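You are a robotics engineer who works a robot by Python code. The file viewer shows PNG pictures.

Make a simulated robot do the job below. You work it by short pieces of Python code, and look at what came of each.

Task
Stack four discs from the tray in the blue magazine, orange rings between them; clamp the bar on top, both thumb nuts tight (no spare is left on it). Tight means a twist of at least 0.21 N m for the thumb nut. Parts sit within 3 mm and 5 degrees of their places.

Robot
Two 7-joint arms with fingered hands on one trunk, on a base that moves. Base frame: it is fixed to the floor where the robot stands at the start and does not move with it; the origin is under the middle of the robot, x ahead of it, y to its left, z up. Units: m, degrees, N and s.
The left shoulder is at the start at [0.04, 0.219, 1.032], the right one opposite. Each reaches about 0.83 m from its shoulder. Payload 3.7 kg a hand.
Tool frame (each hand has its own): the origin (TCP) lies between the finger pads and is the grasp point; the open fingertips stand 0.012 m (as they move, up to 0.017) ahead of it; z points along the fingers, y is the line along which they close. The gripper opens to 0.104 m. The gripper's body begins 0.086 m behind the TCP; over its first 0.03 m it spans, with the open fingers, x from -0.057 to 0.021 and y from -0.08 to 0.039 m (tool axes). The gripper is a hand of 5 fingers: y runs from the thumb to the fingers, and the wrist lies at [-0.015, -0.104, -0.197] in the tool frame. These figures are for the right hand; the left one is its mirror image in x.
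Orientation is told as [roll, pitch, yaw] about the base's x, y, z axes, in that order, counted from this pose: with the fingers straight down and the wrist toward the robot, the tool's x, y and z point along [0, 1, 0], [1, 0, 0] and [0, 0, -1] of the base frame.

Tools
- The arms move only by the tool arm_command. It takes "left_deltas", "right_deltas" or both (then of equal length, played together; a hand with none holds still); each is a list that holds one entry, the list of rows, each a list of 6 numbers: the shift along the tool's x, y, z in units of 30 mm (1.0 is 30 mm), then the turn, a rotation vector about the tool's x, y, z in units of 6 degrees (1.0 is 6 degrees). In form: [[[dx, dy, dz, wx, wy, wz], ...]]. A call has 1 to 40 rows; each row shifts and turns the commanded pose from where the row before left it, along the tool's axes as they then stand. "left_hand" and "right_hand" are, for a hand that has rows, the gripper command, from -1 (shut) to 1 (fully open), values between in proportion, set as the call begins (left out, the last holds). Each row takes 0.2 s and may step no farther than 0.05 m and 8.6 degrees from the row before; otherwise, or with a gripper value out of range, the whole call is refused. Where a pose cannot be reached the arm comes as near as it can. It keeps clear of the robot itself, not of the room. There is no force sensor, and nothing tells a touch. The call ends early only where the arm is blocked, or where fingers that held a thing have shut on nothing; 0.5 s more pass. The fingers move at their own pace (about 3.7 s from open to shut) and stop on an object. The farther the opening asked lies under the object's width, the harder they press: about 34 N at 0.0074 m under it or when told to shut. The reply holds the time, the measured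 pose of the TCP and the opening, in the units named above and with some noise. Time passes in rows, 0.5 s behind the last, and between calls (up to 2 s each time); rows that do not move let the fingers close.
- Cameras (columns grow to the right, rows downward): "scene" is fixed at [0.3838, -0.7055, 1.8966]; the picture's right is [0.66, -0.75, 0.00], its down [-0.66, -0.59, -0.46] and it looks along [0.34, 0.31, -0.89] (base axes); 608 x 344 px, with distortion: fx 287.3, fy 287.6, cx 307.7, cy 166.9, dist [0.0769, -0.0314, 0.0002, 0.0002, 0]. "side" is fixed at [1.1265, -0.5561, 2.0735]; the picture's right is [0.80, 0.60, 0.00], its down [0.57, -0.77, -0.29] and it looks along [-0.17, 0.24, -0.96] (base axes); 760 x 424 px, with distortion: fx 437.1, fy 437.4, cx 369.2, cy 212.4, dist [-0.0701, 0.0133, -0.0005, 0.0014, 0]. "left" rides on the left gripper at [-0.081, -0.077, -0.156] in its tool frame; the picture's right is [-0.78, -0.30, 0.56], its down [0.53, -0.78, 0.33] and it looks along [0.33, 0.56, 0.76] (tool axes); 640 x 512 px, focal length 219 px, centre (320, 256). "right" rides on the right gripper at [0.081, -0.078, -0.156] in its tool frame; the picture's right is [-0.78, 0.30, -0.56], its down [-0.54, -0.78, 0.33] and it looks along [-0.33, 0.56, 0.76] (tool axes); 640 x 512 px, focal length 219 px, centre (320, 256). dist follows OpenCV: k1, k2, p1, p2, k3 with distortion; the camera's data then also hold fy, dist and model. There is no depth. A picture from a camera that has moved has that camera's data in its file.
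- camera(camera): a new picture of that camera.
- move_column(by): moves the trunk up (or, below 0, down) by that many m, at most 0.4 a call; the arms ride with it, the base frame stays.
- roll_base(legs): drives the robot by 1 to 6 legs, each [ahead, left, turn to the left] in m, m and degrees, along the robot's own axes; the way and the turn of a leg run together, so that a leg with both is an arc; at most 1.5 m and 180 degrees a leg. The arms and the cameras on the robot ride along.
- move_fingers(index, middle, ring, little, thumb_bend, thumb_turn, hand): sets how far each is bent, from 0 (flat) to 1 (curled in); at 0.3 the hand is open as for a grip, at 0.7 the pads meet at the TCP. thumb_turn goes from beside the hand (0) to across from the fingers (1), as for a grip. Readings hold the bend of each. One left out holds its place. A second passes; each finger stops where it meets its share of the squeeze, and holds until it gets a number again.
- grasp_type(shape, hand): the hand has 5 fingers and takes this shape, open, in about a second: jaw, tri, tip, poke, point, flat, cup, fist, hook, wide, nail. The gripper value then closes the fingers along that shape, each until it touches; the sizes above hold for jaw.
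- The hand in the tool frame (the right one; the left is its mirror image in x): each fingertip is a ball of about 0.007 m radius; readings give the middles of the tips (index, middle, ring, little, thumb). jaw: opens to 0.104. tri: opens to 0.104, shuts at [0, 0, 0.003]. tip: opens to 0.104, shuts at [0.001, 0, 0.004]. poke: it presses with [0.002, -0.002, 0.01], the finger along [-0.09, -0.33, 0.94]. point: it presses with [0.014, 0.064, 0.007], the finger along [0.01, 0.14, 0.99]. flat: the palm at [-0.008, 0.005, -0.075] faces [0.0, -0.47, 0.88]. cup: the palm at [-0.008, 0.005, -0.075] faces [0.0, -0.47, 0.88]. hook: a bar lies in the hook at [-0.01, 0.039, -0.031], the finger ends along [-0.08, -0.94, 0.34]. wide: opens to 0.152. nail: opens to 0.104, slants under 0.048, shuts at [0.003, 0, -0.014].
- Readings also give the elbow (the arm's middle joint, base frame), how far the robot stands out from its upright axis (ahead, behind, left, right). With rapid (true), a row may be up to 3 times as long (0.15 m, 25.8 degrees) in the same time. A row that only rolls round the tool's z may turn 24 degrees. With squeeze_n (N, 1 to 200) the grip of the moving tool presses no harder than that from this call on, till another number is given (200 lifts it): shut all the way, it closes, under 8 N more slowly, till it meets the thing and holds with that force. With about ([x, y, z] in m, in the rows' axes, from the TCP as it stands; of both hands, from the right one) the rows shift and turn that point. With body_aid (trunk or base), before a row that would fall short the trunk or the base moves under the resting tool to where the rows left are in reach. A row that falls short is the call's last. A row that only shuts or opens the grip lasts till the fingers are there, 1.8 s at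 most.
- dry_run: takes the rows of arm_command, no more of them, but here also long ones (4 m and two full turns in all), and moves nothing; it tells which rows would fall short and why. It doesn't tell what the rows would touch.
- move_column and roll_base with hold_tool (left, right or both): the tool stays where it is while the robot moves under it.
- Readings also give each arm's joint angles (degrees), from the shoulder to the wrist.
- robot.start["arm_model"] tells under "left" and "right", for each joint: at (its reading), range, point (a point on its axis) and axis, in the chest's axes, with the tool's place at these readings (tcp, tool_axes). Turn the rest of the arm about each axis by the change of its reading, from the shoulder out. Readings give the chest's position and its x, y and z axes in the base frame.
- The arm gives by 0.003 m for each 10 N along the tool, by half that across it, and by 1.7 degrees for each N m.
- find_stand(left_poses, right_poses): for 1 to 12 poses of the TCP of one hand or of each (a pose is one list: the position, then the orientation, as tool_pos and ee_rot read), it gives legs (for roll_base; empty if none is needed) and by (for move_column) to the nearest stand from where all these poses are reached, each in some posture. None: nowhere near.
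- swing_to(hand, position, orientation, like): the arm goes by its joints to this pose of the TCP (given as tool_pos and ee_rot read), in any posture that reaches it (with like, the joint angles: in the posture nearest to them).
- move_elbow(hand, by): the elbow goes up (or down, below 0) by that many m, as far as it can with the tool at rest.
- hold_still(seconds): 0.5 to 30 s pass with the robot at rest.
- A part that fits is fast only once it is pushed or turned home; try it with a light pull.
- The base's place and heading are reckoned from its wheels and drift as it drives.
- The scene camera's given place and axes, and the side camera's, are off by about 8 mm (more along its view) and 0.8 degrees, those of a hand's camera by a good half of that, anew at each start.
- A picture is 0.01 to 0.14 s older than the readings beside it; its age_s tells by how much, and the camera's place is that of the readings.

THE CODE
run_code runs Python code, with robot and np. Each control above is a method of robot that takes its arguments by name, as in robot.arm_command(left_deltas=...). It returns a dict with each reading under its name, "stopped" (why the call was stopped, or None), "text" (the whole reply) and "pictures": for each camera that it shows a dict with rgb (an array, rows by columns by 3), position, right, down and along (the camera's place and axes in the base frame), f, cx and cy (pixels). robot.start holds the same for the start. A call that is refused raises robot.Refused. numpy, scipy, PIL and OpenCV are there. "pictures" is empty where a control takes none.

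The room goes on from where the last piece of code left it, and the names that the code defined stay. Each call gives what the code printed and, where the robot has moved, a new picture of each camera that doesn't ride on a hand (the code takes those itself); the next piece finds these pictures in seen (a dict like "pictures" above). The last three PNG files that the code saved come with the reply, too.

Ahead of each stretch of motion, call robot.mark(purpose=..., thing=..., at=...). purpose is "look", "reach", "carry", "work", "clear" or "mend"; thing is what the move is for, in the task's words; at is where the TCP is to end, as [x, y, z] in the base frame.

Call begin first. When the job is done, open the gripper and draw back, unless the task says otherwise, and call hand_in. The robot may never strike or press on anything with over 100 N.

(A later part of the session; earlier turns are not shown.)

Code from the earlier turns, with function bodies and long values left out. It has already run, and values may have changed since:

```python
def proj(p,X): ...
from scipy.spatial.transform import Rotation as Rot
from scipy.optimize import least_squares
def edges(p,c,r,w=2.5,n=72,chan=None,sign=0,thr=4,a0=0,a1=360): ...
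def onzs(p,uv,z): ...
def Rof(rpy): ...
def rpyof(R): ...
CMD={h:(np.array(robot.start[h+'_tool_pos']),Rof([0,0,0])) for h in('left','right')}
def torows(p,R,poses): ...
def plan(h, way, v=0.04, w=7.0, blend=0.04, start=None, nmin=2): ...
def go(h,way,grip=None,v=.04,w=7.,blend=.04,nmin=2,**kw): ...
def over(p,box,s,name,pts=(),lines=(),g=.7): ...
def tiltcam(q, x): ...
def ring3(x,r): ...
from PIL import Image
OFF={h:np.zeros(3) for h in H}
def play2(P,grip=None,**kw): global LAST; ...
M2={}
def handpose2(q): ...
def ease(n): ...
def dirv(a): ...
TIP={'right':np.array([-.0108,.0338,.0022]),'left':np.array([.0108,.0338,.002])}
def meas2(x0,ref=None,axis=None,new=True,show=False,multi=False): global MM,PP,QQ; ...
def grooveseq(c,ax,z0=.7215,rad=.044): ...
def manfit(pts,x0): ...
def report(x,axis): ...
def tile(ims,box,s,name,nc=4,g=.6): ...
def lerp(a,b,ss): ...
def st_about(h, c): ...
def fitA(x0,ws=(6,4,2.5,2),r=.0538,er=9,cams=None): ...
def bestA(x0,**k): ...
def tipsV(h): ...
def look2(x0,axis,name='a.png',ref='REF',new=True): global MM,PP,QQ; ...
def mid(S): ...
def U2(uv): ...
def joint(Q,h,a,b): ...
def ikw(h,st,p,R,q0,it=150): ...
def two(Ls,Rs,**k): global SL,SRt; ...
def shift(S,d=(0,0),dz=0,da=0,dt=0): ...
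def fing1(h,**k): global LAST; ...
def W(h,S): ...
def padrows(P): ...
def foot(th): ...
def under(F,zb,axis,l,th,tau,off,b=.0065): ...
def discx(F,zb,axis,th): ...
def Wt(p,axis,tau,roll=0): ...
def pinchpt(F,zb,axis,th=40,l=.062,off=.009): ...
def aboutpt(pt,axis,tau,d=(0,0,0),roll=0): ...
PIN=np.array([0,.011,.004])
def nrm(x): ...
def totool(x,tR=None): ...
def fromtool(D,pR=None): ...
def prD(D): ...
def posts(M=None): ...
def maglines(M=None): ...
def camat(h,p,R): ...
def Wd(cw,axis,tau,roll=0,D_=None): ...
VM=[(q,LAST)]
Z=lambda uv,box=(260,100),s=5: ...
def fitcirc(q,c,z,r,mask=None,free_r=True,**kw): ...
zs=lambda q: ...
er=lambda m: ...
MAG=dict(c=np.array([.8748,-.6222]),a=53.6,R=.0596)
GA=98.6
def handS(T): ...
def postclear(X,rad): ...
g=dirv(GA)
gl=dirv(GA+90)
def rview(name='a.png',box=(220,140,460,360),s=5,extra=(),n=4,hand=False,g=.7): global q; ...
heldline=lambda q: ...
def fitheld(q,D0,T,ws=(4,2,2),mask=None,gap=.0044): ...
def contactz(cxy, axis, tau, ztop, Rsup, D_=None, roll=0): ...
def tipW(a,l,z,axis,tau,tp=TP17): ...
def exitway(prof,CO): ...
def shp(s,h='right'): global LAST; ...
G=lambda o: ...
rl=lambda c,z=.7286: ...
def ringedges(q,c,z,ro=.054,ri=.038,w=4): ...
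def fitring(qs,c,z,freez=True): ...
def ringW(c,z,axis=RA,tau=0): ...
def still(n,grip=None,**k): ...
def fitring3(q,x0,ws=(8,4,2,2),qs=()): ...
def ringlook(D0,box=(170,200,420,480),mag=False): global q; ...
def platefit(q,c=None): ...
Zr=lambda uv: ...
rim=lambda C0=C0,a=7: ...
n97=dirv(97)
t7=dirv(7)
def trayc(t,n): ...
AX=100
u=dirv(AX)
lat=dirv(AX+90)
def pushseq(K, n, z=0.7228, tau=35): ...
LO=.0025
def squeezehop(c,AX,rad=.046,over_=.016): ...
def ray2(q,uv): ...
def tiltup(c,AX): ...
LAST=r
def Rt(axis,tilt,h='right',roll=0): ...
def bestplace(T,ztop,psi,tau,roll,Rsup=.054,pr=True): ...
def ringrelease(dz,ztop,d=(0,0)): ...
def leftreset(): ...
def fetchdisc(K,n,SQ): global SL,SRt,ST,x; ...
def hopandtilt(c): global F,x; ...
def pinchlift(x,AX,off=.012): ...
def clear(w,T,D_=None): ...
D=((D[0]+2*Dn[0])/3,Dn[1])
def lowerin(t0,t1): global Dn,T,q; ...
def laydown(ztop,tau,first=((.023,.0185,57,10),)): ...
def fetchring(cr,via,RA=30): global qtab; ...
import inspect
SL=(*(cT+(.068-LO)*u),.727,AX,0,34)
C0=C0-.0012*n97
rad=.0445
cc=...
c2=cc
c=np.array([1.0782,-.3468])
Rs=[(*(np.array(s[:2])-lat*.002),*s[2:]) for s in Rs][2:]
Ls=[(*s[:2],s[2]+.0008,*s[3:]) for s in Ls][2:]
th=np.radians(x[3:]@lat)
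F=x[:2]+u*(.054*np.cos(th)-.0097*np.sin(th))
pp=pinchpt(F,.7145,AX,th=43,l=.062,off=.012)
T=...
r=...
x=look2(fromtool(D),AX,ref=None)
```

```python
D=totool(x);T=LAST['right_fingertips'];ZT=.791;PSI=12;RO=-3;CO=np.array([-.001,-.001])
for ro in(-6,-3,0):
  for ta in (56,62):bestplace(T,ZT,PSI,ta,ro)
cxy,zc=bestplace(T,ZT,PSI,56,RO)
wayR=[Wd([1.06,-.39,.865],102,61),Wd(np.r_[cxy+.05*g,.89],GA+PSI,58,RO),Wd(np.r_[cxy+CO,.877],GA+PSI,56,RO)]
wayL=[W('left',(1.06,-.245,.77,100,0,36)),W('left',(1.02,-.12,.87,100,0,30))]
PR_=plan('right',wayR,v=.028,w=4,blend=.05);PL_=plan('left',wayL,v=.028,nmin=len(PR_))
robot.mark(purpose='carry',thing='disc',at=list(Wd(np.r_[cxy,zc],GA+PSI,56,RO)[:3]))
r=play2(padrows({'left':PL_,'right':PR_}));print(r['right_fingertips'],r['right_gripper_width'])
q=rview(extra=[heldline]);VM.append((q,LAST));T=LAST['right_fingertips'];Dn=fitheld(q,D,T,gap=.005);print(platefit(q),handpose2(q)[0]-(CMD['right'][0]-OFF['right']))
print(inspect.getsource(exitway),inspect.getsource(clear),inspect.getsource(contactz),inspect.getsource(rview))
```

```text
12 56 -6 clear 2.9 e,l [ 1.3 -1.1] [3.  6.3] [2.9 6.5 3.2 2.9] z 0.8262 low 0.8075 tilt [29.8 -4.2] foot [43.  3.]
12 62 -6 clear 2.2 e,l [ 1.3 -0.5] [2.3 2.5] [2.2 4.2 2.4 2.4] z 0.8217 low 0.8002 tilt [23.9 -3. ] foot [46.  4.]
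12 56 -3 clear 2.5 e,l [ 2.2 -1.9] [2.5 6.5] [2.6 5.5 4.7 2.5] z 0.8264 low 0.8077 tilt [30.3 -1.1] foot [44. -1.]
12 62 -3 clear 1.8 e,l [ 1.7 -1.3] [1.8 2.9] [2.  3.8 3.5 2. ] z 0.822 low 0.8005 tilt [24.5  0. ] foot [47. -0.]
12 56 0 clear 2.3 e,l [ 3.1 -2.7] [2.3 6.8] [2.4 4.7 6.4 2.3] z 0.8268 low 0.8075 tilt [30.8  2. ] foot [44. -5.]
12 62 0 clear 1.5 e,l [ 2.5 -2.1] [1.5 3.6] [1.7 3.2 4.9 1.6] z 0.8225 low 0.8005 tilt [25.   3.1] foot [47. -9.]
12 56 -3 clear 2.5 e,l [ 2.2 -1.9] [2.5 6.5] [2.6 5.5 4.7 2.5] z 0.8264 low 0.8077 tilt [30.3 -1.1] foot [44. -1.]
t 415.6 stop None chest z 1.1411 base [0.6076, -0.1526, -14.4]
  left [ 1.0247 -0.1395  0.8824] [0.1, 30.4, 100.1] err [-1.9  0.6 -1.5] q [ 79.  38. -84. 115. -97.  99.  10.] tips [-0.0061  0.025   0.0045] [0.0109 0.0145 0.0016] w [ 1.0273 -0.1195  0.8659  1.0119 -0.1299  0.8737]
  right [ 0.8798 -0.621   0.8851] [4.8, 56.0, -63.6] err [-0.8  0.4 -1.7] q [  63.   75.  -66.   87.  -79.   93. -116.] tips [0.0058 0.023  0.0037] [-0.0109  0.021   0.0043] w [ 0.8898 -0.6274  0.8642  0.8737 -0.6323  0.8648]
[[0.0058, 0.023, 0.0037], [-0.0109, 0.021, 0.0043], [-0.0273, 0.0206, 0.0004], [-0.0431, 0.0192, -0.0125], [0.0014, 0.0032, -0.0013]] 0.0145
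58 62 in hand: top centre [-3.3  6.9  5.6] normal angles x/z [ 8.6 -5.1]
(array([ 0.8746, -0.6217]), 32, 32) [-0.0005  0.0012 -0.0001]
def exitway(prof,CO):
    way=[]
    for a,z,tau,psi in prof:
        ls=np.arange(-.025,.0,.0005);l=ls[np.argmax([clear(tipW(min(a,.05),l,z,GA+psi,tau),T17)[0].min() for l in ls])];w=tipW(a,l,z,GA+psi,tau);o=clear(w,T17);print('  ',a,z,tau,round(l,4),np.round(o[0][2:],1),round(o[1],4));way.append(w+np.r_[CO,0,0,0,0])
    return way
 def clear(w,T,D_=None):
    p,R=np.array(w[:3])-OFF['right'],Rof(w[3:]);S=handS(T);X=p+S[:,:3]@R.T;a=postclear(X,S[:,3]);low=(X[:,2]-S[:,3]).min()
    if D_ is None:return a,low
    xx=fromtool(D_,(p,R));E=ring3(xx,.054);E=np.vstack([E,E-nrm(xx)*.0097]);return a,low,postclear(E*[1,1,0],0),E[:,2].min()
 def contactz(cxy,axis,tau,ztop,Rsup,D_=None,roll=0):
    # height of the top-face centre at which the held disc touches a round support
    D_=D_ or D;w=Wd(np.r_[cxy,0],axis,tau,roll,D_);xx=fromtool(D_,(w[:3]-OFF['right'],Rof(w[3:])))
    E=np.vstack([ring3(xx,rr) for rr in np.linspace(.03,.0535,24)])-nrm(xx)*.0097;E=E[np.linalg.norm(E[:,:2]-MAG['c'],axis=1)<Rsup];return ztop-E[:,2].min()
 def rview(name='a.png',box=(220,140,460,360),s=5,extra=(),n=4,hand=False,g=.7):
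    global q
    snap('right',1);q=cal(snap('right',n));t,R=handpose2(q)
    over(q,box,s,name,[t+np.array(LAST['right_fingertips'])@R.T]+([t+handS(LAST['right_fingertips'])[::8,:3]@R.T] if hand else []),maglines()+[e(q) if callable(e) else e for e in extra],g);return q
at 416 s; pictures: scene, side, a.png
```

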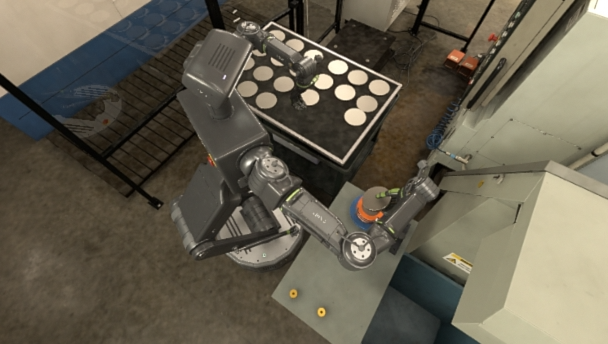

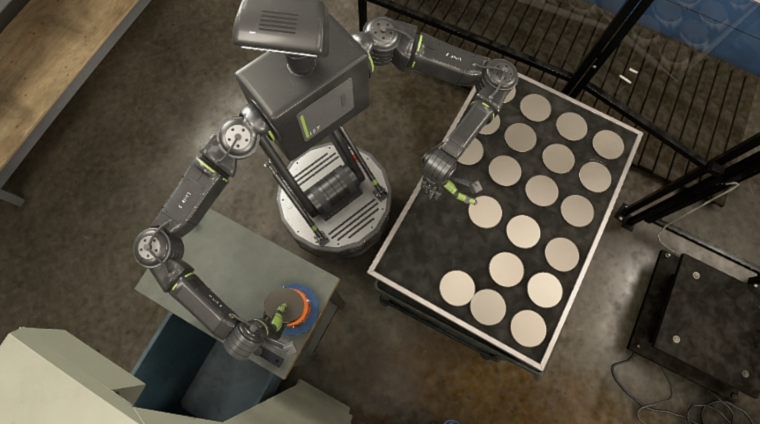

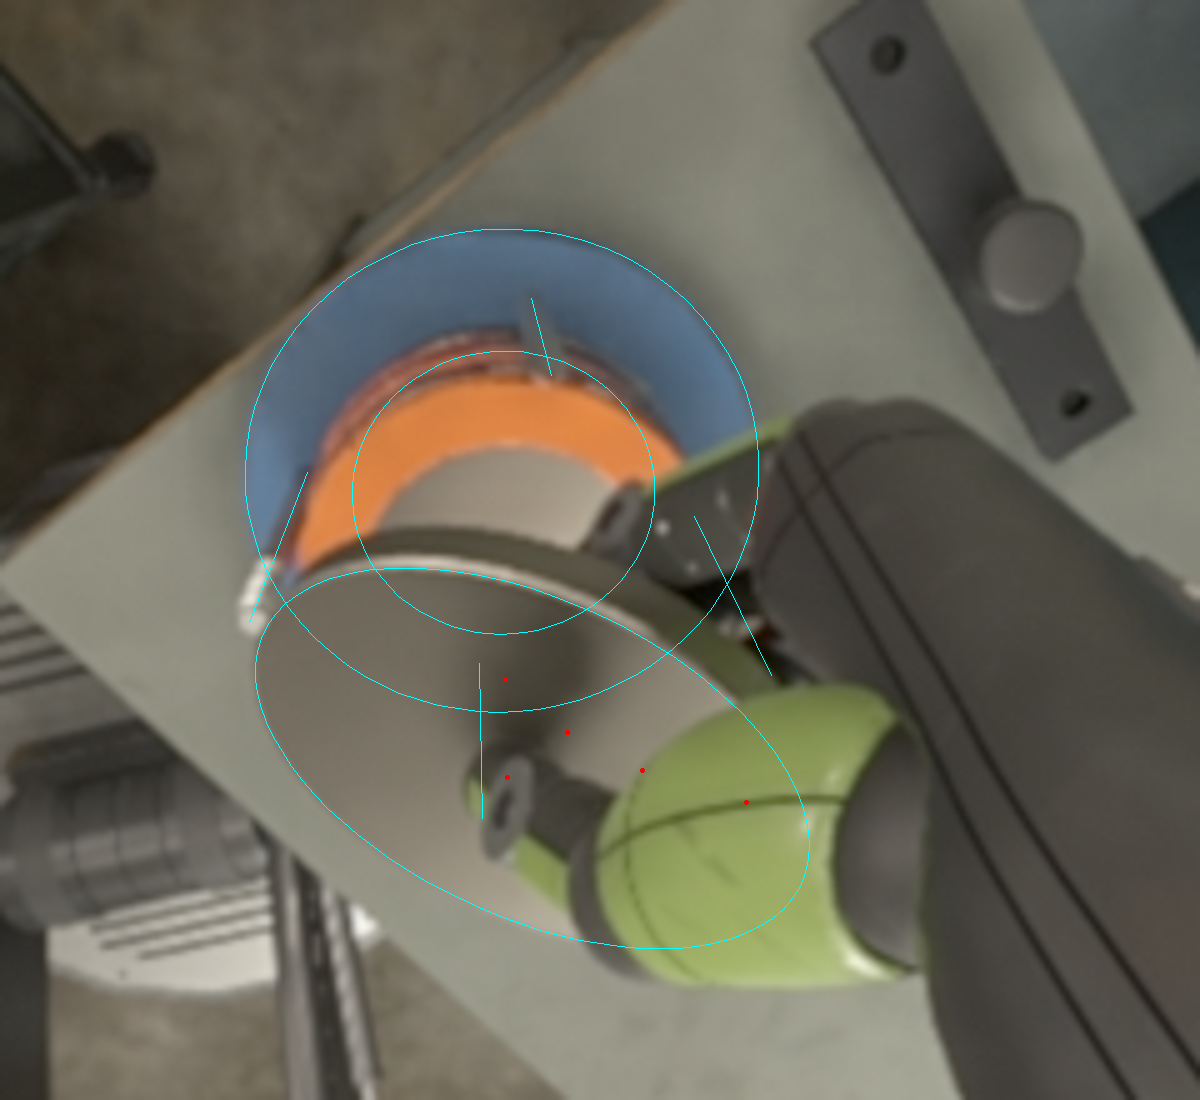

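```python
D=Dn;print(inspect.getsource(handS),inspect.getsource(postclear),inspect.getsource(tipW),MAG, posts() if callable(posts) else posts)
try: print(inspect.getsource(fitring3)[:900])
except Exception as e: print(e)
ims=[]
for q_,r_ in VM[-14:]:
    for b in (323.6,143.6):
        P=np.r_[MAG['c']+MAG['R']*dirv(b),.812];uv=proj(q_,P);d=np.linalg.norm(P-q_['position'])
        bx_=(int(uv[0])-14,int(uv[1])-14,int(uv[0])+14,int(uv[1])+14)
        over(q_,bx_,8,'t.png',pts=[P[None]]);ims.append(np.array(Image.open('t.png')))
Image.fromarray(np.vstack([np.hstack(ims[i:i+7]) for i in range(0,28,7)])).save('b.png')
import os;os.remove('t.png')
```

```text
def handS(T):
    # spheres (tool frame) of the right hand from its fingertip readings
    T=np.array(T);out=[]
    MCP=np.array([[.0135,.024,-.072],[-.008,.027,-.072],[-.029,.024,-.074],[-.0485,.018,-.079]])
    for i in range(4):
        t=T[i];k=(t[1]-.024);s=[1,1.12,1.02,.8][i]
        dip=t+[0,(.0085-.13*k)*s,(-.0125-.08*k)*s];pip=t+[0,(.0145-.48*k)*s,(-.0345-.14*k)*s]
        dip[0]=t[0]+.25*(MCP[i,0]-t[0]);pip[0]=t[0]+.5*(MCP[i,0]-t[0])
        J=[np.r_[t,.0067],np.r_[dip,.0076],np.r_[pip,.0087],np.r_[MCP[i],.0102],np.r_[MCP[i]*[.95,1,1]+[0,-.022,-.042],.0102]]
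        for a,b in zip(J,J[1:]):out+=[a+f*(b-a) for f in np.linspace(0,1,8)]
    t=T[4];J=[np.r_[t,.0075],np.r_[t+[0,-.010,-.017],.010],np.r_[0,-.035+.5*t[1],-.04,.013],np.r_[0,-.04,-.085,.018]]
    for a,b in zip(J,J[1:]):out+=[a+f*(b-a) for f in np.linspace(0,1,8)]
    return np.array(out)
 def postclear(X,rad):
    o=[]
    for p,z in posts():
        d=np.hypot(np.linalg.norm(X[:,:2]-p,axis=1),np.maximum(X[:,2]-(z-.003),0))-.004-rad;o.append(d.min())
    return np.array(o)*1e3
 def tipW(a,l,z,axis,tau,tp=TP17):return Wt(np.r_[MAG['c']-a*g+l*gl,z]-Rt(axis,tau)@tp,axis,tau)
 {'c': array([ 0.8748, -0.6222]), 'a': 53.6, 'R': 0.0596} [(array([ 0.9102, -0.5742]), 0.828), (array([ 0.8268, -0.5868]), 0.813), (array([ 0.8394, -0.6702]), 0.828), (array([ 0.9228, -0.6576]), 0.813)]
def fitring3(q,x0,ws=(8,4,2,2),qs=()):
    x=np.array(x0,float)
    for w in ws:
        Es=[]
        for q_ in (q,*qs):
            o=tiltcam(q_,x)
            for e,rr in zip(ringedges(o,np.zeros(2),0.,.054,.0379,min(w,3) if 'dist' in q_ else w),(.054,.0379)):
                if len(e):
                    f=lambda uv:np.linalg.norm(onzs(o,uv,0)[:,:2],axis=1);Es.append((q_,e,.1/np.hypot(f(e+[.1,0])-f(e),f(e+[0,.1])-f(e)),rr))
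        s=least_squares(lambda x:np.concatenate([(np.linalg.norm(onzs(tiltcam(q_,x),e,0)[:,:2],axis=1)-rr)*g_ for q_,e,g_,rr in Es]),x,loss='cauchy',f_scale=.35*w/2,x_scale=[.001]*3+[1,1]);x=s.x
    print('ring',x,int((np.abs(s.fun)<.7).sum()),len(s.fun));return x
at 416 s; pictures: b.png
```

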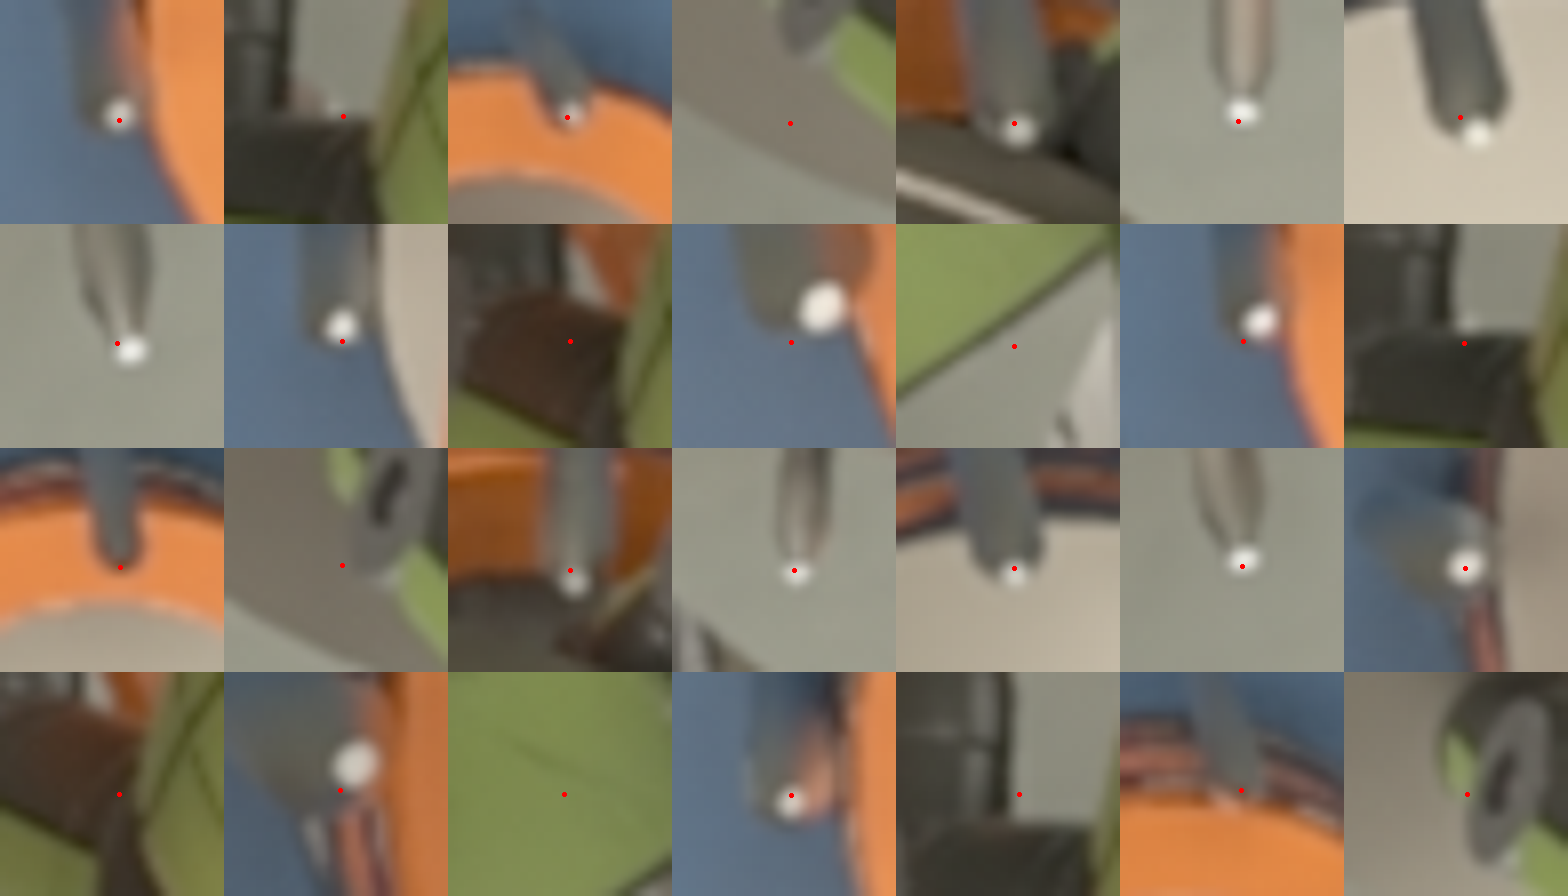

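```python
def ringclear(X,rad,zt=.791):
    r_=np.linalg.norm(X[:,:2]-MAG['c'],axis=1);dr=np.maximum(np.maximum(.0379-r_,r_-.054),0);dz=X[:,2]-zt
    d=np.where(dz>0,np.hypot(dr,dz),dr+np.where(dr>0,0,dz));d=np.minimum(d,np.where(r_<.054,dz+.008,1));return (d-rad).min()*1e3
def evalpose(e,l,psi,tau,ro,T,D_):
    cx=MAG['c']+e*1e-3*g+l*1e-3*gl;z=contactz(cx,GA+psi,tau,ZT,.054,D_,ro);w=Wd(np.r_[cx,z],GA+psi,tau,ro,D_)
    p,R=w[:3]-OFF['right'],Rof(w[3:]);S=handS(T);X=p+S[:,:3]@R.T
    xx=fromtool(D_,(p,R));E=ring3(xx,.054);B=E-nrm(xx)*.0097
    hs=[];cl=[]
    for pp_,zp in posts():
        i=np.linalg.norm(B[:,:2]-pp_,axis=1).argmin();hs.append((B[i,2]-zp)*1e3);cl.append((np.linalg.norm(np.vstack([E,B])[:,:2]-pp_,axis=1).min()-.004)*1e3)
    ft=B[B[:,2].argmin(),:2]-MAG['c']
    return dict(w=w,ring=ringclear(X,S[:,3]),post=postclear(X,S[:,3])[2:],h=np.array(hs),cl=np.array(cl),tilt=np.array([xx[3:]@gl,xx[3:]@g]),foot=np.array([ft@g,ft@gl])*1e3,low=(X[:,2]-S[:,3]).min())
for psi in(6,12,18,24):
  for tau in(64,68,71):
    for ro in(-12,-3,6,12):
        o=evalpose(2,0,psi,tau,ro,T,D);print(psi,tau,ro,'ring %.1f'%o['ring'],'post',np.round(o['post'],1),'h',np.round(o['h'][1:],1),'cl',np.round(o['cl'],1),'tilt',np.round(o['tilt'],1),'foot',np.round(o['foot']))
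```

```text
6 64 -12 ring 4.5 post [-1.4  5.8] h [-20.2  -7.7  13.9] cl [1.2 3.  2.3 3.1] tilt [20.4 -5.6] foot [47. 13.]
6 64 -3 ring 7.3 post [-5.7  9.6] h [-14.9  -0.9   8.8] cl [2.8 1.7 2.7 2.4] tilt [21.3  3.6] foot [48. -7.]
6 64 6 ring 8.7 post [-9.3 14.4] h [-6.5  8.1  6. ] cl [5.1 0.6 3.9 2.3] tilt [21.7 12.7] foot [ 41. -21.]
6 64 12 ring 10.7 post [-7.8 17.9] h [ 0.2 14.6  4.9] cl [7.1 0.2 5.  2.9] tilt [21.7 18.8] foot [ 36. -26.]
6 68 -12 ring -1.1 post [-1.4  5.1] h [-20.1 -13.5   7.7] cl [1.  2.1 2.4 2.8] tilt [16.4 -5.1] foot [49. 14.]
6 68 -3 ring 1.6 post [-5.7  9.4] h [-15.3  -6.6   2.7] cl [2.3 1.  2.4 2.3] tilt [17.3  3.9] foot [ 49. -11.]
6 68 6 ring 3.8 post [-9.3 14. ] h [-6.3  3.2  0.7] cl [4.3 0.3 3.3 2.6] tilt [17.8 13. ] foot [ 38. -29.]
6 68 12 ring 6.2 post [-11.2  17.2] h [ 0.8 10.3  0.3] cl [6.  0.2 4.3 3.4] tilt [17.9 19.1] foot [ 31. -33.]
6 71 -12 ring -5.9 post [-1.5  5.1] h [-20.7 -17.9   3. ] cl [1.  1.6 2.5 2.6] tilt [13.4 -4.8] foot [48. 18.]
6 71 -3 ring -3.1 post [-5.8  9.4] h [-15.6 -10.9  -1.9] cl [2.  0.6 2.3 2.3] tilt [14.3  4.2] foot [ 49. -16.]
6 71 6 ring -0.0 post [-9.3 13.8] h [-6.  -0.4 -3.2] cl [3.8 0.2 3.  2.9] tilt [14.9 13.3] foot [ 36. -33.]
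6 71 12 ring 2.8 post [-11.2  16.8] h [ 1.5  7.3 -3.1] cl [5.2 0.  3.8 3.4] tilt [15.  19.3] foot [ 29. -36.]
12 64 -12 ring 4.5 post [2.8 1. ] h [-20.3  -9.5  14.9] cl [1.  3.3 2.5 3.3] tilt [19.7 -7.7] foot [46. 17.]
12 64 -3 ring 7.3 post [-1.2  4.4] h [-16.4  -2.2  10.5] cl [2.4 2.1 2.5 2.5] tilt [21.5  1.3] foot [49. -3.]
12 64 6 ring 8.7 post [-4.6  9.1] h [-8.7  7.4  8.3] cl [4.8 1.  3.7 2.2] tilt [22.9 10.4] foot [ 43. -18.]
12 64 12 ring 10.7 post [-5.4 12.6] h [-2.4 14.4  7.7] cl [6.8 0.5 4.9 2.5] tilt [23.6 16.5] foot [ 38. -23.]
12 68 -12 ring -1.1 post [ 2.7 -0.2] h [-20.9 -15.    8.5] cl [0.9 2.3 2.5 2.9] tilt [15.8 -6.8] foot [47. 18.]
12 68 -3 ring 1.6 post [-1.3  3.6] h [-16.7  -7.5   4.2] cl [2.  1.3 2.3 2.3] tilt [17.6  2.1] foot [50. -7.]
12 68 6 ring 3.8 post [-4.7  8.1] h [-8.3  2.8  2.8] cl [4.1 0.5 3.2 2.3] tilt [19.  11.1] foot [ 43. -22.]
12 68 12 ring 6.2 post [-6.5 11.4] h [-1.6 10.3  2.7] cl [6.  0.2 4.3 2.9] tilt [19.8 17.1] foot [ 37. -27.]
12 71 -12 ring -5.9 post [ 2.7 -0.4] h [-21.3 -19.1   3.6] cl [0.9 1.7 2.6 2.7] tilt [12.8 -6.2] foot [47. 22.]
12 71 -3 ring -3.1 post [-1.4  3.6] h [-16.8 -11.6  -0.6] cl [1.8 0.8 2.2 2.3] tilt [14.7  2.7] foot [51. -7.]
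12 71 6 ring -0.0 post [-4.7  7.9] h [-7.9 -0.6 -1.2] cl [3.7 0.3 2.9 2.6] tilt [16.2 11.6] foot [ 42. -26.]
12 71 12 ring 2.8 post [-6.5 11. ] h [-0.9  7.5 -0.8] cl [5.3 0.2 3.9 3.3] tilt [17.  17.6] foot [ 35. -31.]
18 64 -12 ring 4.5 post [ 6.4 -2.5] h [-21.1 -11.4  16.1] cl [0.8 3.5 2.6 3.4] tilt [18.8 -9.7] foot [44. 21.]
18 64 -3 ring 7.3 post [ 2.8 -0.3] h [-17.8  -3.6  12. ] cl [2.  2.4 2.4 2.7] tilt [21.5 -0.9] foot [49.  1.]
18 64 6 ring 8.7 post [-0.5  4. ] h [-10.8   6.5  10.5] cl [4.4 1.5 3.5 2.2] tilt [23.9  7.9] foot [ 44. -14.]
18 64 12 ring 10.7 post [-1.7  7.4] h [-5.  13.8 10.3] cl [6.4 0.9 4.8 2.2] tilt [25.1 13.9] foot [ 40. -20.]
18 68 -12 ring -1.1 post [ 6.4 -5.6] h [-21.5 -16.5   9. ] cl [0.8 2.4 2.7 3. ] tilt [15.  -8.4] foot [44. 26.]
18 68 -3 ring 1.5 post [ 2.7 -2.1] h [-17.9  -8.7   5.5] cl [1.7 1.5 2.3 2.4] tilt [17.7  0.3] foot [50.  1.]
18 68 6 ring 3.8 post [-0.5  2.2] h [-10.3   2.2   4.8] cl [3.8 0.8 3.1 2.2] tilt [20.1  9. ] foot [ 45. -19.]
18 68 12 ring 6.2 post [-2.1  5.6] h [-4.1 10.1  5.2] cl [5.7 0.4 4.2 2.5] tilt [21.5 15. ] foot [ 39. -24.]
18 71 -12 ring -5.9 post [ 6.3 -5.8] h [-21.7 -20.5   4. ] cl [0.9 1.8 2.8 2.7] tilt [12.1 -7.5] foot [45. 26.]
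18 71 -3 ring -3.1 post [ 2.6 -2.1] h [-17.9 -12.4   0.6] cl [1.6 1.  2.2 2.4] tilt [14.9  1.2] foot [52. -3.]
18 71 6 ring -0.0 post [-0.6  1.9] h [-9.7 -0.9  0.7] cl [3.5 0.4 2.9 2.4] tilt [17.3  9.9] foot [ 44. -23.]
18 71 12 ring 2.8 post [-2.1  5.1] h [-3.2  7.5  1.5] cl [5.3 0.2 3.8 2.8] tilt [18.7 15.8] foot [ 37. -28.]
24 64 -12 ring 4.5 post [ 9.5 -3.2] h [-21.7 -15.   16.5] cl [0.8 3.7 2.8 3.5] tilt [ 17.7 -11.6] foot [42. 24.]
24 64 -3 ring 7.3 post [ 6.4 -4. ] h [-19.   -5.2  13.3] cl [1.6 2.8 2.3 3. ] tilt [21.3 -3.2] foot [48.  5.]
24 64 6 ring 8.7 post [ 3.6 -0.6] h [-12.8   5.3  12.6] cl [3.9 2.  3.2 2.4] tilt [24.6  5.4] foot [ 45. -11.]
24 64 12 ring 10.7 post [2.3 2.7] h [-7.5 13.  12.9] cl [6.  1.5 4.5 2.2] tilt [26.5 11.2] foot [ 41. -17.]
24 68 -12 ring -1.1 post [ 9.4 -8.3] h [-21.9 -18.2   9.6] cl [0.8 2.5 3.  3. ] tilt [14.  -9.9] foot [41. 29.]
24 68 -3 ring 1.6 post [ 6.3 -7.2] h [-19.   -9.9   6.7] cl [1.5 1.8 2.3 2.6] tilt [17.7 -1.6] foot [50.  5.]
24 68 6 ring 3.8 post [ 3.6 -3.3] h [-12.2   1.4   6.8] cl [3.5 1.2 3.  2.2] tilt [20.9  6.9] foot [ 46. -15.]
24 68 12 ring 6.2 post [2.  0.1] h [-6.5  9.6  7.7] cl [5.4 0.8 4.1 2.2] tilt [22.9 12.6] foot [ 41. -21.]
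24 71 -12 ring -5.9 post [  9.4 -11.9] h [-22.  -21.8   4.4] cl [0.5 1.8 3.  2.8] tilt [11.3 -8.7] foot [42. 30.]
24 71 -3 ring -3.1 post [ 6.3 -8.5] h [-18.1 -13.4   1.7] cl [1.4 1.2 2.2 2.4] tilt [14.9 -0.4] foot [52.  1.]
24 71 6 ring -0.0 post [ 3.5 -4.4] h [-11.5  -1.5   2.5] cl [3.2 0.7 2.8 2.3] tilt [18.2  8. ] foot [ 45. -19.]
24 71 12 ring 2.8 post [ 2.  -1.1] h [-5.5  7.2  3.9] cl [5.1 0.4 3.8 2.4] tilt [20.3 13.7] foot [ 40. -25.]
at 416 s; pictures: none, as the robot has not moved
```

```python
P=np.r_[MAG['c']+.042*g,.812]
for ax,ta in[(100,45),(100,60),(100,75),(80,60),(60,60),(120,60)]:
    w=W('left',(*P,ax,0,ta));ps=plan('left',[w+[0,0,.06,0,0,0],w],v=.04)
    r=robot.dry_run(left_deltas=[torows(*CMD['left'],ps)]);print(ax,ta,r['text'][:400])
for o in([0,0,-70],[0,-25,-70],[0,-25,-90]):
    print(o,robot.find_stand(left_poses=[[*P,*o]])['text'][:300])
print(fitring(q,MAG['c'],.791) if 1 else '')
```

```text
100 45 left hand would fall short: row 11, 12, 13, 14 (row 11: joint 2 at its end (1 is at the shoulder); short by 0.01 m and 0.0 degrees; no clear posture reaches the last pose from here; it does with the base 0.0 m ahead and -0.1 to the left; with body_aid the robot looks for a place from which the rows are in reach)
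left fingertips at the last pose, as now bent (base frame): [[0.877, -0.58, 0.81], [0.
100 60 left hand would fall short: row 13, 14 (row 13: joint 2 at its end (1 is at the shoulder); short by 0.031 m and 2.0 degrees; no clear posture reaches the last pose from here; it does with the base -0.071 m ahead and -0.071 to the left; it does with the tool turned by [-11.0, 3.0, -9.0] degrees about the base axes; with body_aid the robot looks for a place from which the rows are in reach)
left fin
100 75 every row is in reach
left fingertips at the last pose, as now bent (base frame): [[0.877, -0.58, 0.81], [0.86, -0.582, 0.82], [0.843, -0.582, 0.811], [0.827, -0.571, 0.811], [0.963, -0.497, 0.871]]
80 60 left hand would fall short: row 13, 14 (row 13: joint 2 at its end (1 is at the shoulder); short by 0.017 m and 1.0 degrees; no clear posture reaches the last pose from here; it does with the base -0.071 m ahead and -0.071 to the left; it does with the tool turned by [-15.0, 3.0, 0.0] degrees about the base axes; with body_aid the robot looks for a place from which the rows are in reach)
left fing
60 60 left hand would fall short: row 13, 14 (row 13: joint 2 at its end (1 is at the shoulder); short by 0.02 m and 2.0 degrees; no clear posture reaches the last pose from here; it does with the base 0.0 m ahead and -0.1 to the left; it does with the tool turned by [-13.0, 8.0, 0.0] degrees about the base axes; with body_aid the robot looks for a place from which the rows are in reach)
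left fingertips
120 60 left hand would fall short: row 12, 13, 14 (row 12: joint 2 at its end (1 is at the shoulder); short by 0.018 m and 1.0 degrees; no clear posture reaches the last pose from here; it does with the base -0.071 m ahead and -0.071 to the left; it does with the tool turned by [-24.0, -1.0, -18.0] degrees about the base axes; with body_aid the robot looks for a place from which the rows are in reach)
le
[0, 0, -70] legs: [[0.075, -0.075, 0.0]]
by: 0.0
[0, -25, -70] legs: []
by: -0.1
[0, -25, -90] legs: [[0.0, -0.075, 0.0]]
by: 0.0
Traceback (most recent call last):
  File "code232", line 7, in <module>
    print(fitring(q,MAG['c'],.791) if 1 else '')
          ~~~~~~~^^^^^^^^^^^^^^^^^
  File "code176", line 15, in fitring
    E=[(q,ringedges(q,a[:2],a[2],a[3],a[4],w)) for q in qs]
          ~~~~~~~~~^^^^^^^^^^^^^^^^^^^^^^^^^^
  File "code176", line 5, in ringedges
    e=edges(q,np.r_[c,z],rr,w=w,n=120,chan=[1,0,0],sign=sg,thr=8)
  File "code6", line 6, in edges
    img=p.get('fl',p['rgb']).astype(float)
        ^^^^^
AttributeError: 'str' object has no attribute 'get'
at 416 s; pictures: scene, side
```

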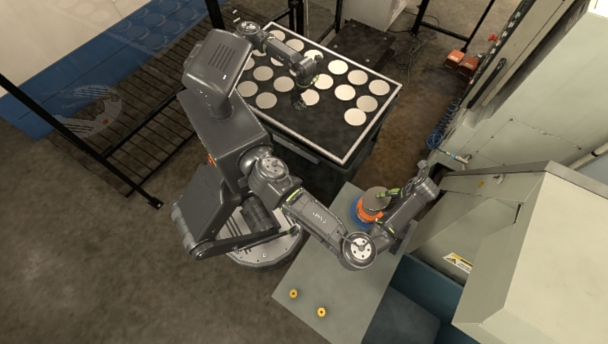

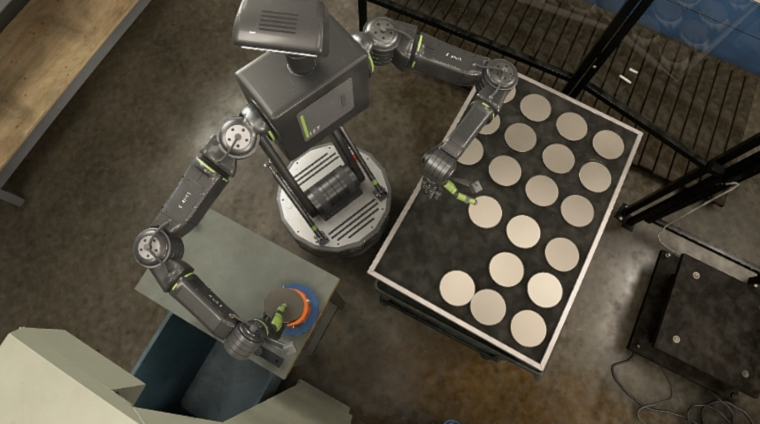

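```python
qq=VM[-2][0];xr=fitring3(qq,np.r_[MAG['c'],.791,0,0]);pf=platefit(qq)[0];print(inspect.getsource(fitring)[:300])
for qq in(VM[-2][0],VM[-1][0]):
    a=fitcirc(qq,MAG['c'],.791,.0379,M2['right'],free_r=False,sign=1,chan=[1,0,-1]);pf=platefit(qq)[0];print(a,(a[0]-pf)@g*1e3,(a[0]-pf)@gl*1e3)
g3=np.r_[g,0];gl3=np.r_[gl,0]
RV=lambda v,a:Rot.from_rotvec(np.array(v,float)*a,degrees=True).as_matrix()
def Rdisc(th,ps,nt):
    a=np.cross(nt,[0,-1,0]);s=np.linalg.norm(a);A=RV(a/max(s,1e-9),np.degrees(np.arcsin(s)))
    return RV(gl3,th)@RV([0,0,1],ps)@Rt(GA,90)@A
def Wr(p,R):
    e=rpyof(R);e[2]+=360*np.round((-70-e[2])/360);return np.r_[p+OFF['right'],e]
def steep(ft,th,ps,dz=0,l=0):
    R=Rdisc(th,ps,D[1]);cw=discx(MAG['c']+ft*g+l*gl,ZT+dz,GA,th)[:3];return Wr(cw-R@D[0],R)
def discclear(xx):
    E=ring3(xx,.054);E=np.vstack([E,E-nrm(xx)*.0097]);o=[]
    for pp_,zp in posts():
        d=np.linalg.norm(E[:,:2]-pp_,axis=1);i=d.argmin();o.append(((d[i]-.004)*1e3,(E[i,2]-zp)*1e3))
    return np.round(o,1).tolist()
for th_,ft in[(42,.044),(46,.043),(50,.042)]:
    w=steep(ft,th_,0);xx=fromtool(D,(w[:3]-OFF['right'],Rof(w[3:])));print(w,xx,np.round(clear(w,T)[0],1),discclear(xx))
    print(robot.dry_run(right_deltas=[torows(*CMD['right'],plan('right',[w]))])['text'][:200])
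print(LAST['right_bend'],len(ring3(xx,.054)))
```

```text
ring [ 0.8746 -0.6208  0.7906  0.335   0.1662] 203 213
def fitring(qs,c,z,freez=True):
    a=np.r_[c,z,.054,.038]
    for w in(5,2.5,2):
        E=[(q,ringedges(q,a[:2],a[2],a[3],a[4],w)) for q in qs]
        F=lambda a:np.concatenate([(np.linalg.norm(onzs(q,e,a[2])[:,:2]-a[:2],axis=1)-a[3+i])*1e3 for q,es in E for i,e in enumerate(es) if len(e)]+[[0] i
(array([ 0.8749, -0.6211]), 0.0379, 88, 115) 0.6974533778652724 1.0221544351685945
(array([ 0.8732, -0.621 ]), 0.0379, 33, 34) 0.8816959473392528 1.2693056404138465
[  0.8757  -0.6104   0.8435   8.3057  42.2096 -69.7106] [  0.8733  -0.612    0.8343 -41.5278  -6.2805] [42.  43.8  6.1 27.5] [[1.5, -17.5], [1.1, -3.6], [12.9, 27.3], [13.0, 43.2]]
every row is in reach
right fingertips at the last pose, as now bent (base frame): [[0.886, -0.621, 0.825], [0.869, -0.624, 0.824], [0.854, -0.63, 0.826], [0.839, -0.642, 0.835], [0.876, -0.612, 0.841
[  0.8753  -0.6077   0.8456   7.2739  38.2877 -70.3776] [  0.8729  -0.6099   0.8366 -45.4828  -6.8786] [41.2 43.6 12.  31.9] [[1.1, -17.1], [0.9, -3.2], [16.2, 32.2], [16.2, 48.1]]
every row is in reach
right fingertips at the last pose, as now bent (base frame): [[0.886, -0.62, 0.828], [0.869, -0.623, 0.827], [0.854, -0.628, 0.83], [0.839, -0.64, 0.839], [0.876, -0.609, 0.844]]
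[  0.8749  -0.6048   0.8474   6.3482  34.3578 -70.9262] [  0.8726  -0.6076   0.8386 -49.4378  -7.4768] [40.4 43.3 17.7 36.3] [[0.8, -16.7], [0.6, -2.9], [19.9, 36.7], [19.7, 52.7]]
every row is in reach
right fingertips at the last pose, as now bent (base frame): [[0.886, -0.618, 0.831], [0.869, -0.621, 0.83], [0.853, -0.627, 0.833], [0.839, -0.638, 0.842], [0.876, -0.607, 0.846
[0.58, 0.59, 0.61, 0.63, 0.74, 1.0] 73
at 416 s; pictures: scene, side
```

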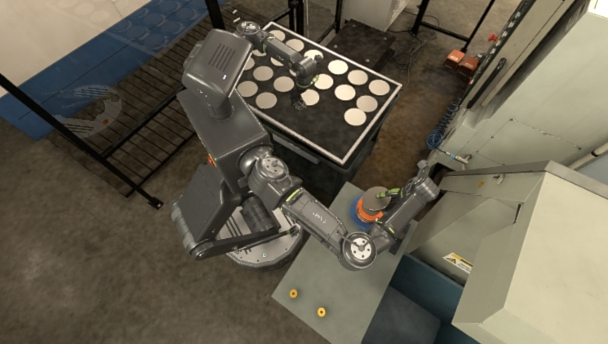

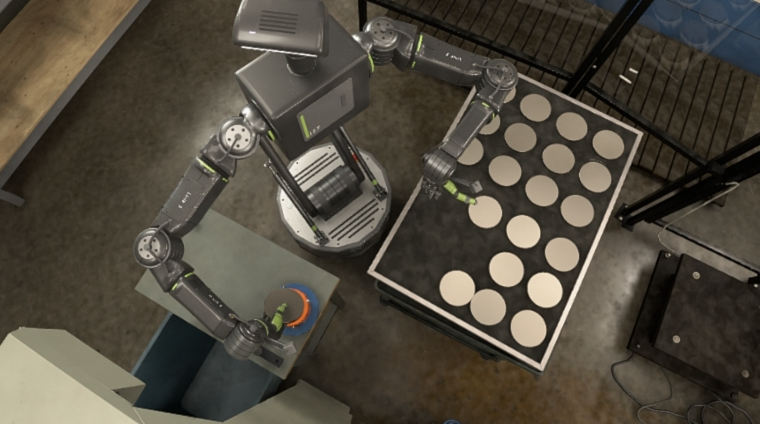

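```python
CO=np.array([0.,-.0007]);co=np.r_[CO,0,0,0,0]
way=[steep(.039,41,0,.032)+co,steep(.041,46,0,.008)+co,steep(.0432,46,0,.0005)+co]
robot.mark(purpose='carry',thing='disc',at=list(way[-1][:3]))
r=go('right',way,v=.010,w=3,blend=.01);print(r['right_fingertips'],r['right_gripper_width'],r['right_bend'])
q=rview(box=(200,170,440,390),extra=[heldline]);VM.append((q,LAST));T=LAST['right_fingertips'];Dn=fitheld(q,D,T,gap=.005);pf=platefit(q);print(pf,handpose2(q)[0]-(CMD['right'][0]-OFF['right']))
def footof(xx,c_=None):
    c_=MAG['c'] if c_ is None else c_;n_=nrm(xx);d=np.array([0,0,-1.])+n_[2]*n_;d/=np.linalg.norm(d);f=xx[:3]-.0097*n_+.054*d
    return np.round([(f[:2]-c_)@g*1e3,(f[:2]-c_)@gl*1e3,f[2]*1e3,xx[3:]@gl,xx[3:]@g],1)
xx=fromtool(Dn,handpose2(q));print(footof(xx,pf[0]),discclear(xx))
```

```text
t 418.1 stop None pos [0.8745, -0.6072, 0.8453] rot [7.4, 38.7, -70.4] err mm [-0.8  1.  -0.8] w 0.0145 q [56.9, 83.0, -68.6, 108.0, -95.2, 74.6, -94.9] chest z 1.1412
[[0.0058, 0.023, 0.0037], [-0.0109, 0.021, 0.0043], [-0.0281, 0.0192, 0.0], [-0.0416, 0.0178, -0.0128], [0.0007, 0.0032, -0.0008]] 0.0145 [0.58, 0.6, 0.61, 0.63, 0.74, 1.0]
41 60 in hand: top centre [-1.6  7.2  9.5] normal angles x/z [ 8.8 -3.8]
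(array([ 0.8736, -0.6227]), 75, 75) [-0.0011 -0.0006 -0.001 ]
[ 44.   -1.8 786.9  47.    0.1] [[-0.0, -21.1], [0.4, -7.1], [18.3, 29.4], [17.7, 45.2]]
at 418 s; pictures: scene, side, a.png
```

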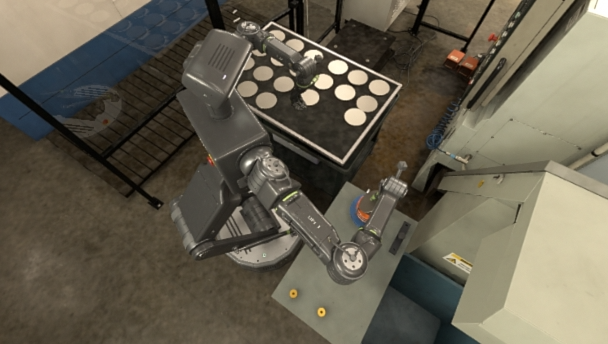

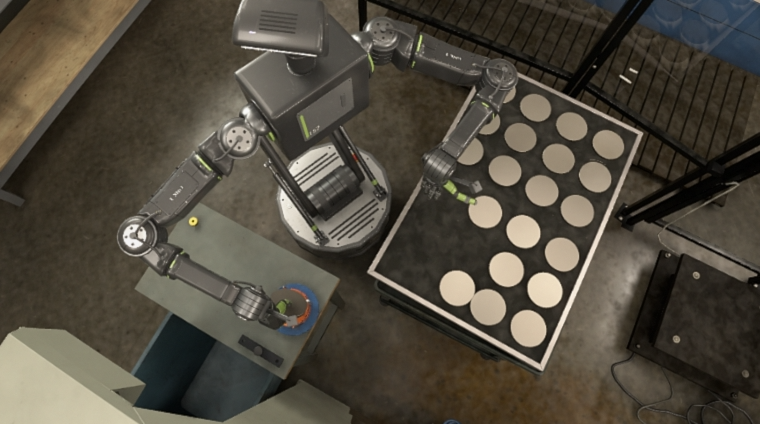

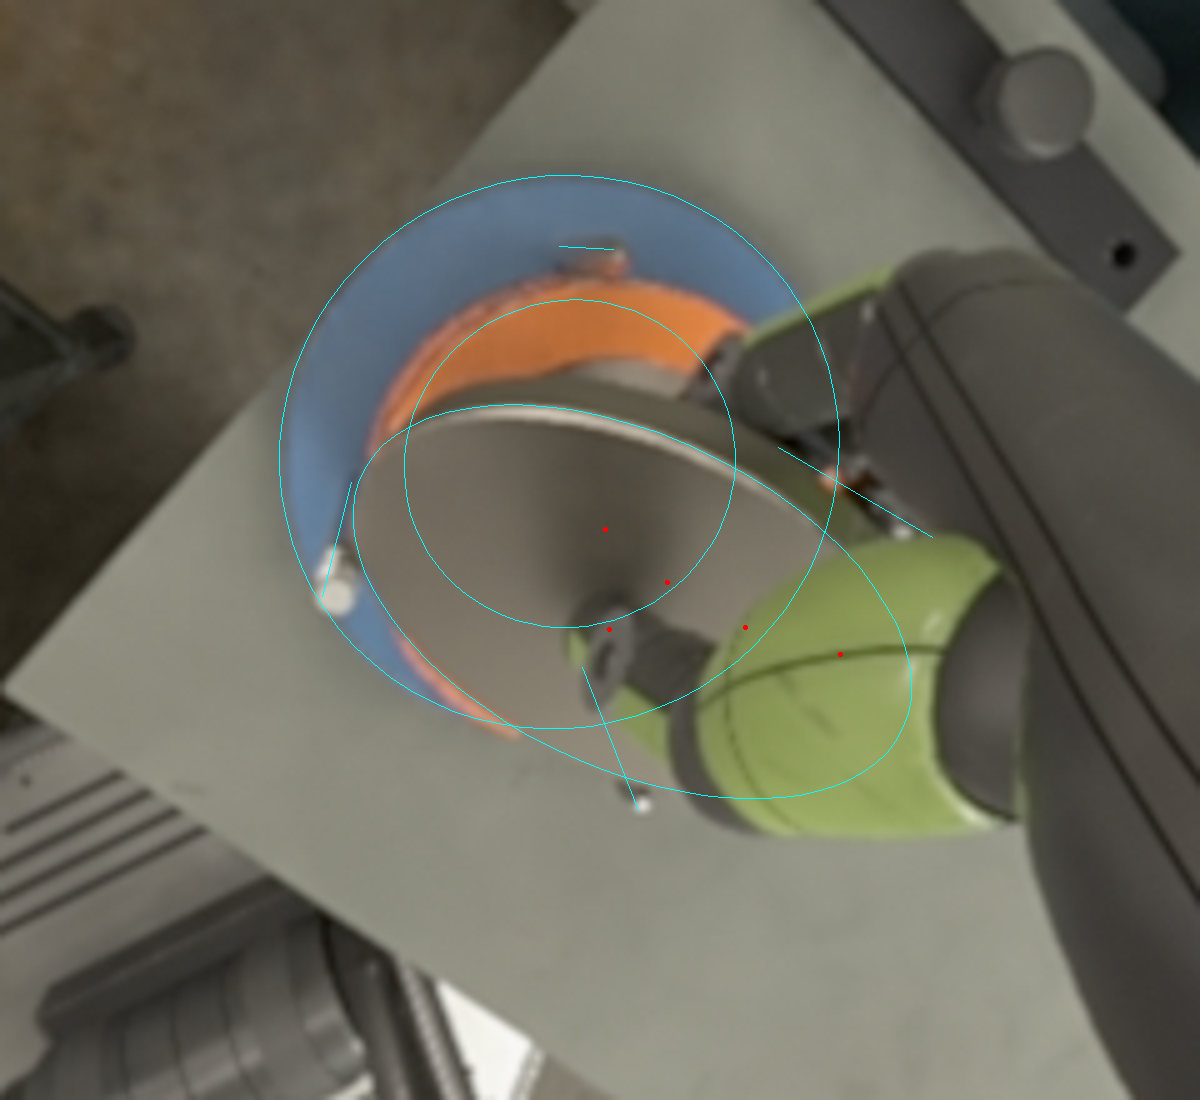

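```python
r=fing1('right',thumb_bend=.62)
q=rview(box=(200,170,440,390),extra=[heldline]);VM.append((q,LAST));T=LAST['right_fingertips'];pf=platefit(q);print(pf)
def fitlean(q,x0,T,zb,ws=(4,2,2)):
    # disc leaning on the fingertips with its foot on the plane zb
    t,R=handpose2(q);tp=t+np.array(T)[:3]@R.T;mask=er(M2['right']);x=np.array(x0,float)
    for w in ws:
        o=tiltcam(q,x);e=edges(o,[0,0,0],.0538,w=w,n=150,sign=0,thr=2.);e=e[mask[e[:,1].round().astype(int),e[:,0].round().astype(int)]==0]
        f=lambda uv:np.linalg.norm(onzs(o,uv,0)[:,:2],axis=1);gg=.1/np.hypot(f(e+[.1,0])-f(e),f(e+[0,.1])-f(e))
        def F(x):
            n_=nrm(x);low=x[2]-.0097*n_[2]-.054*np.hypot(*n_[:2])
            return np.r_[(np.linalg.norm(onzs(tiltcam(q,x),e,0)[:,:2],axis=1)-.0538)*gg,np.ones(10)*(((tp-x[:3])@n_).max()+.0165)*400,np.ones(20)*(low-zb+.0005)*500]
        s=least_squares(F,x,loss='soft_l1',f_scale=.35*w/2,x_scale=[.001]*3+[1,1]);x=s.x
    print(int((np.abs(s.fun[:len(e)])<.7).sum()),len(e),footof(x),'tips',np.round((tp-x[:3])@nrm(x)*1e3,1));return x
xx=fitlean(q,fromtool(D,handpose2(q)),T,ZT);over(q,(200,170,440,390),5,'a.png',lines=maglines()+[ring3(xx,.054)])
```

```text
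419.1 None right [0.54, 0.57, 0.6, 0.63, 0.65, 1.0] [[0.0063, 0.0261, 0.0051], [-0.0112, 0.0226, 0.0037], [-0.0277, 0.0202, -0.0004], [-0.0419, 0.0191, -0.0129], [-0.0017, -0.0154, 0.0032]]
(array([ 0.8743, -0.6217]), 74, 74)
33 59 [ 45.8  -2.9 790.6  42.7   1.3] tips [-16.5 -15.9 -15.8]
at 419 s; pictures: scene, side, a.png
```

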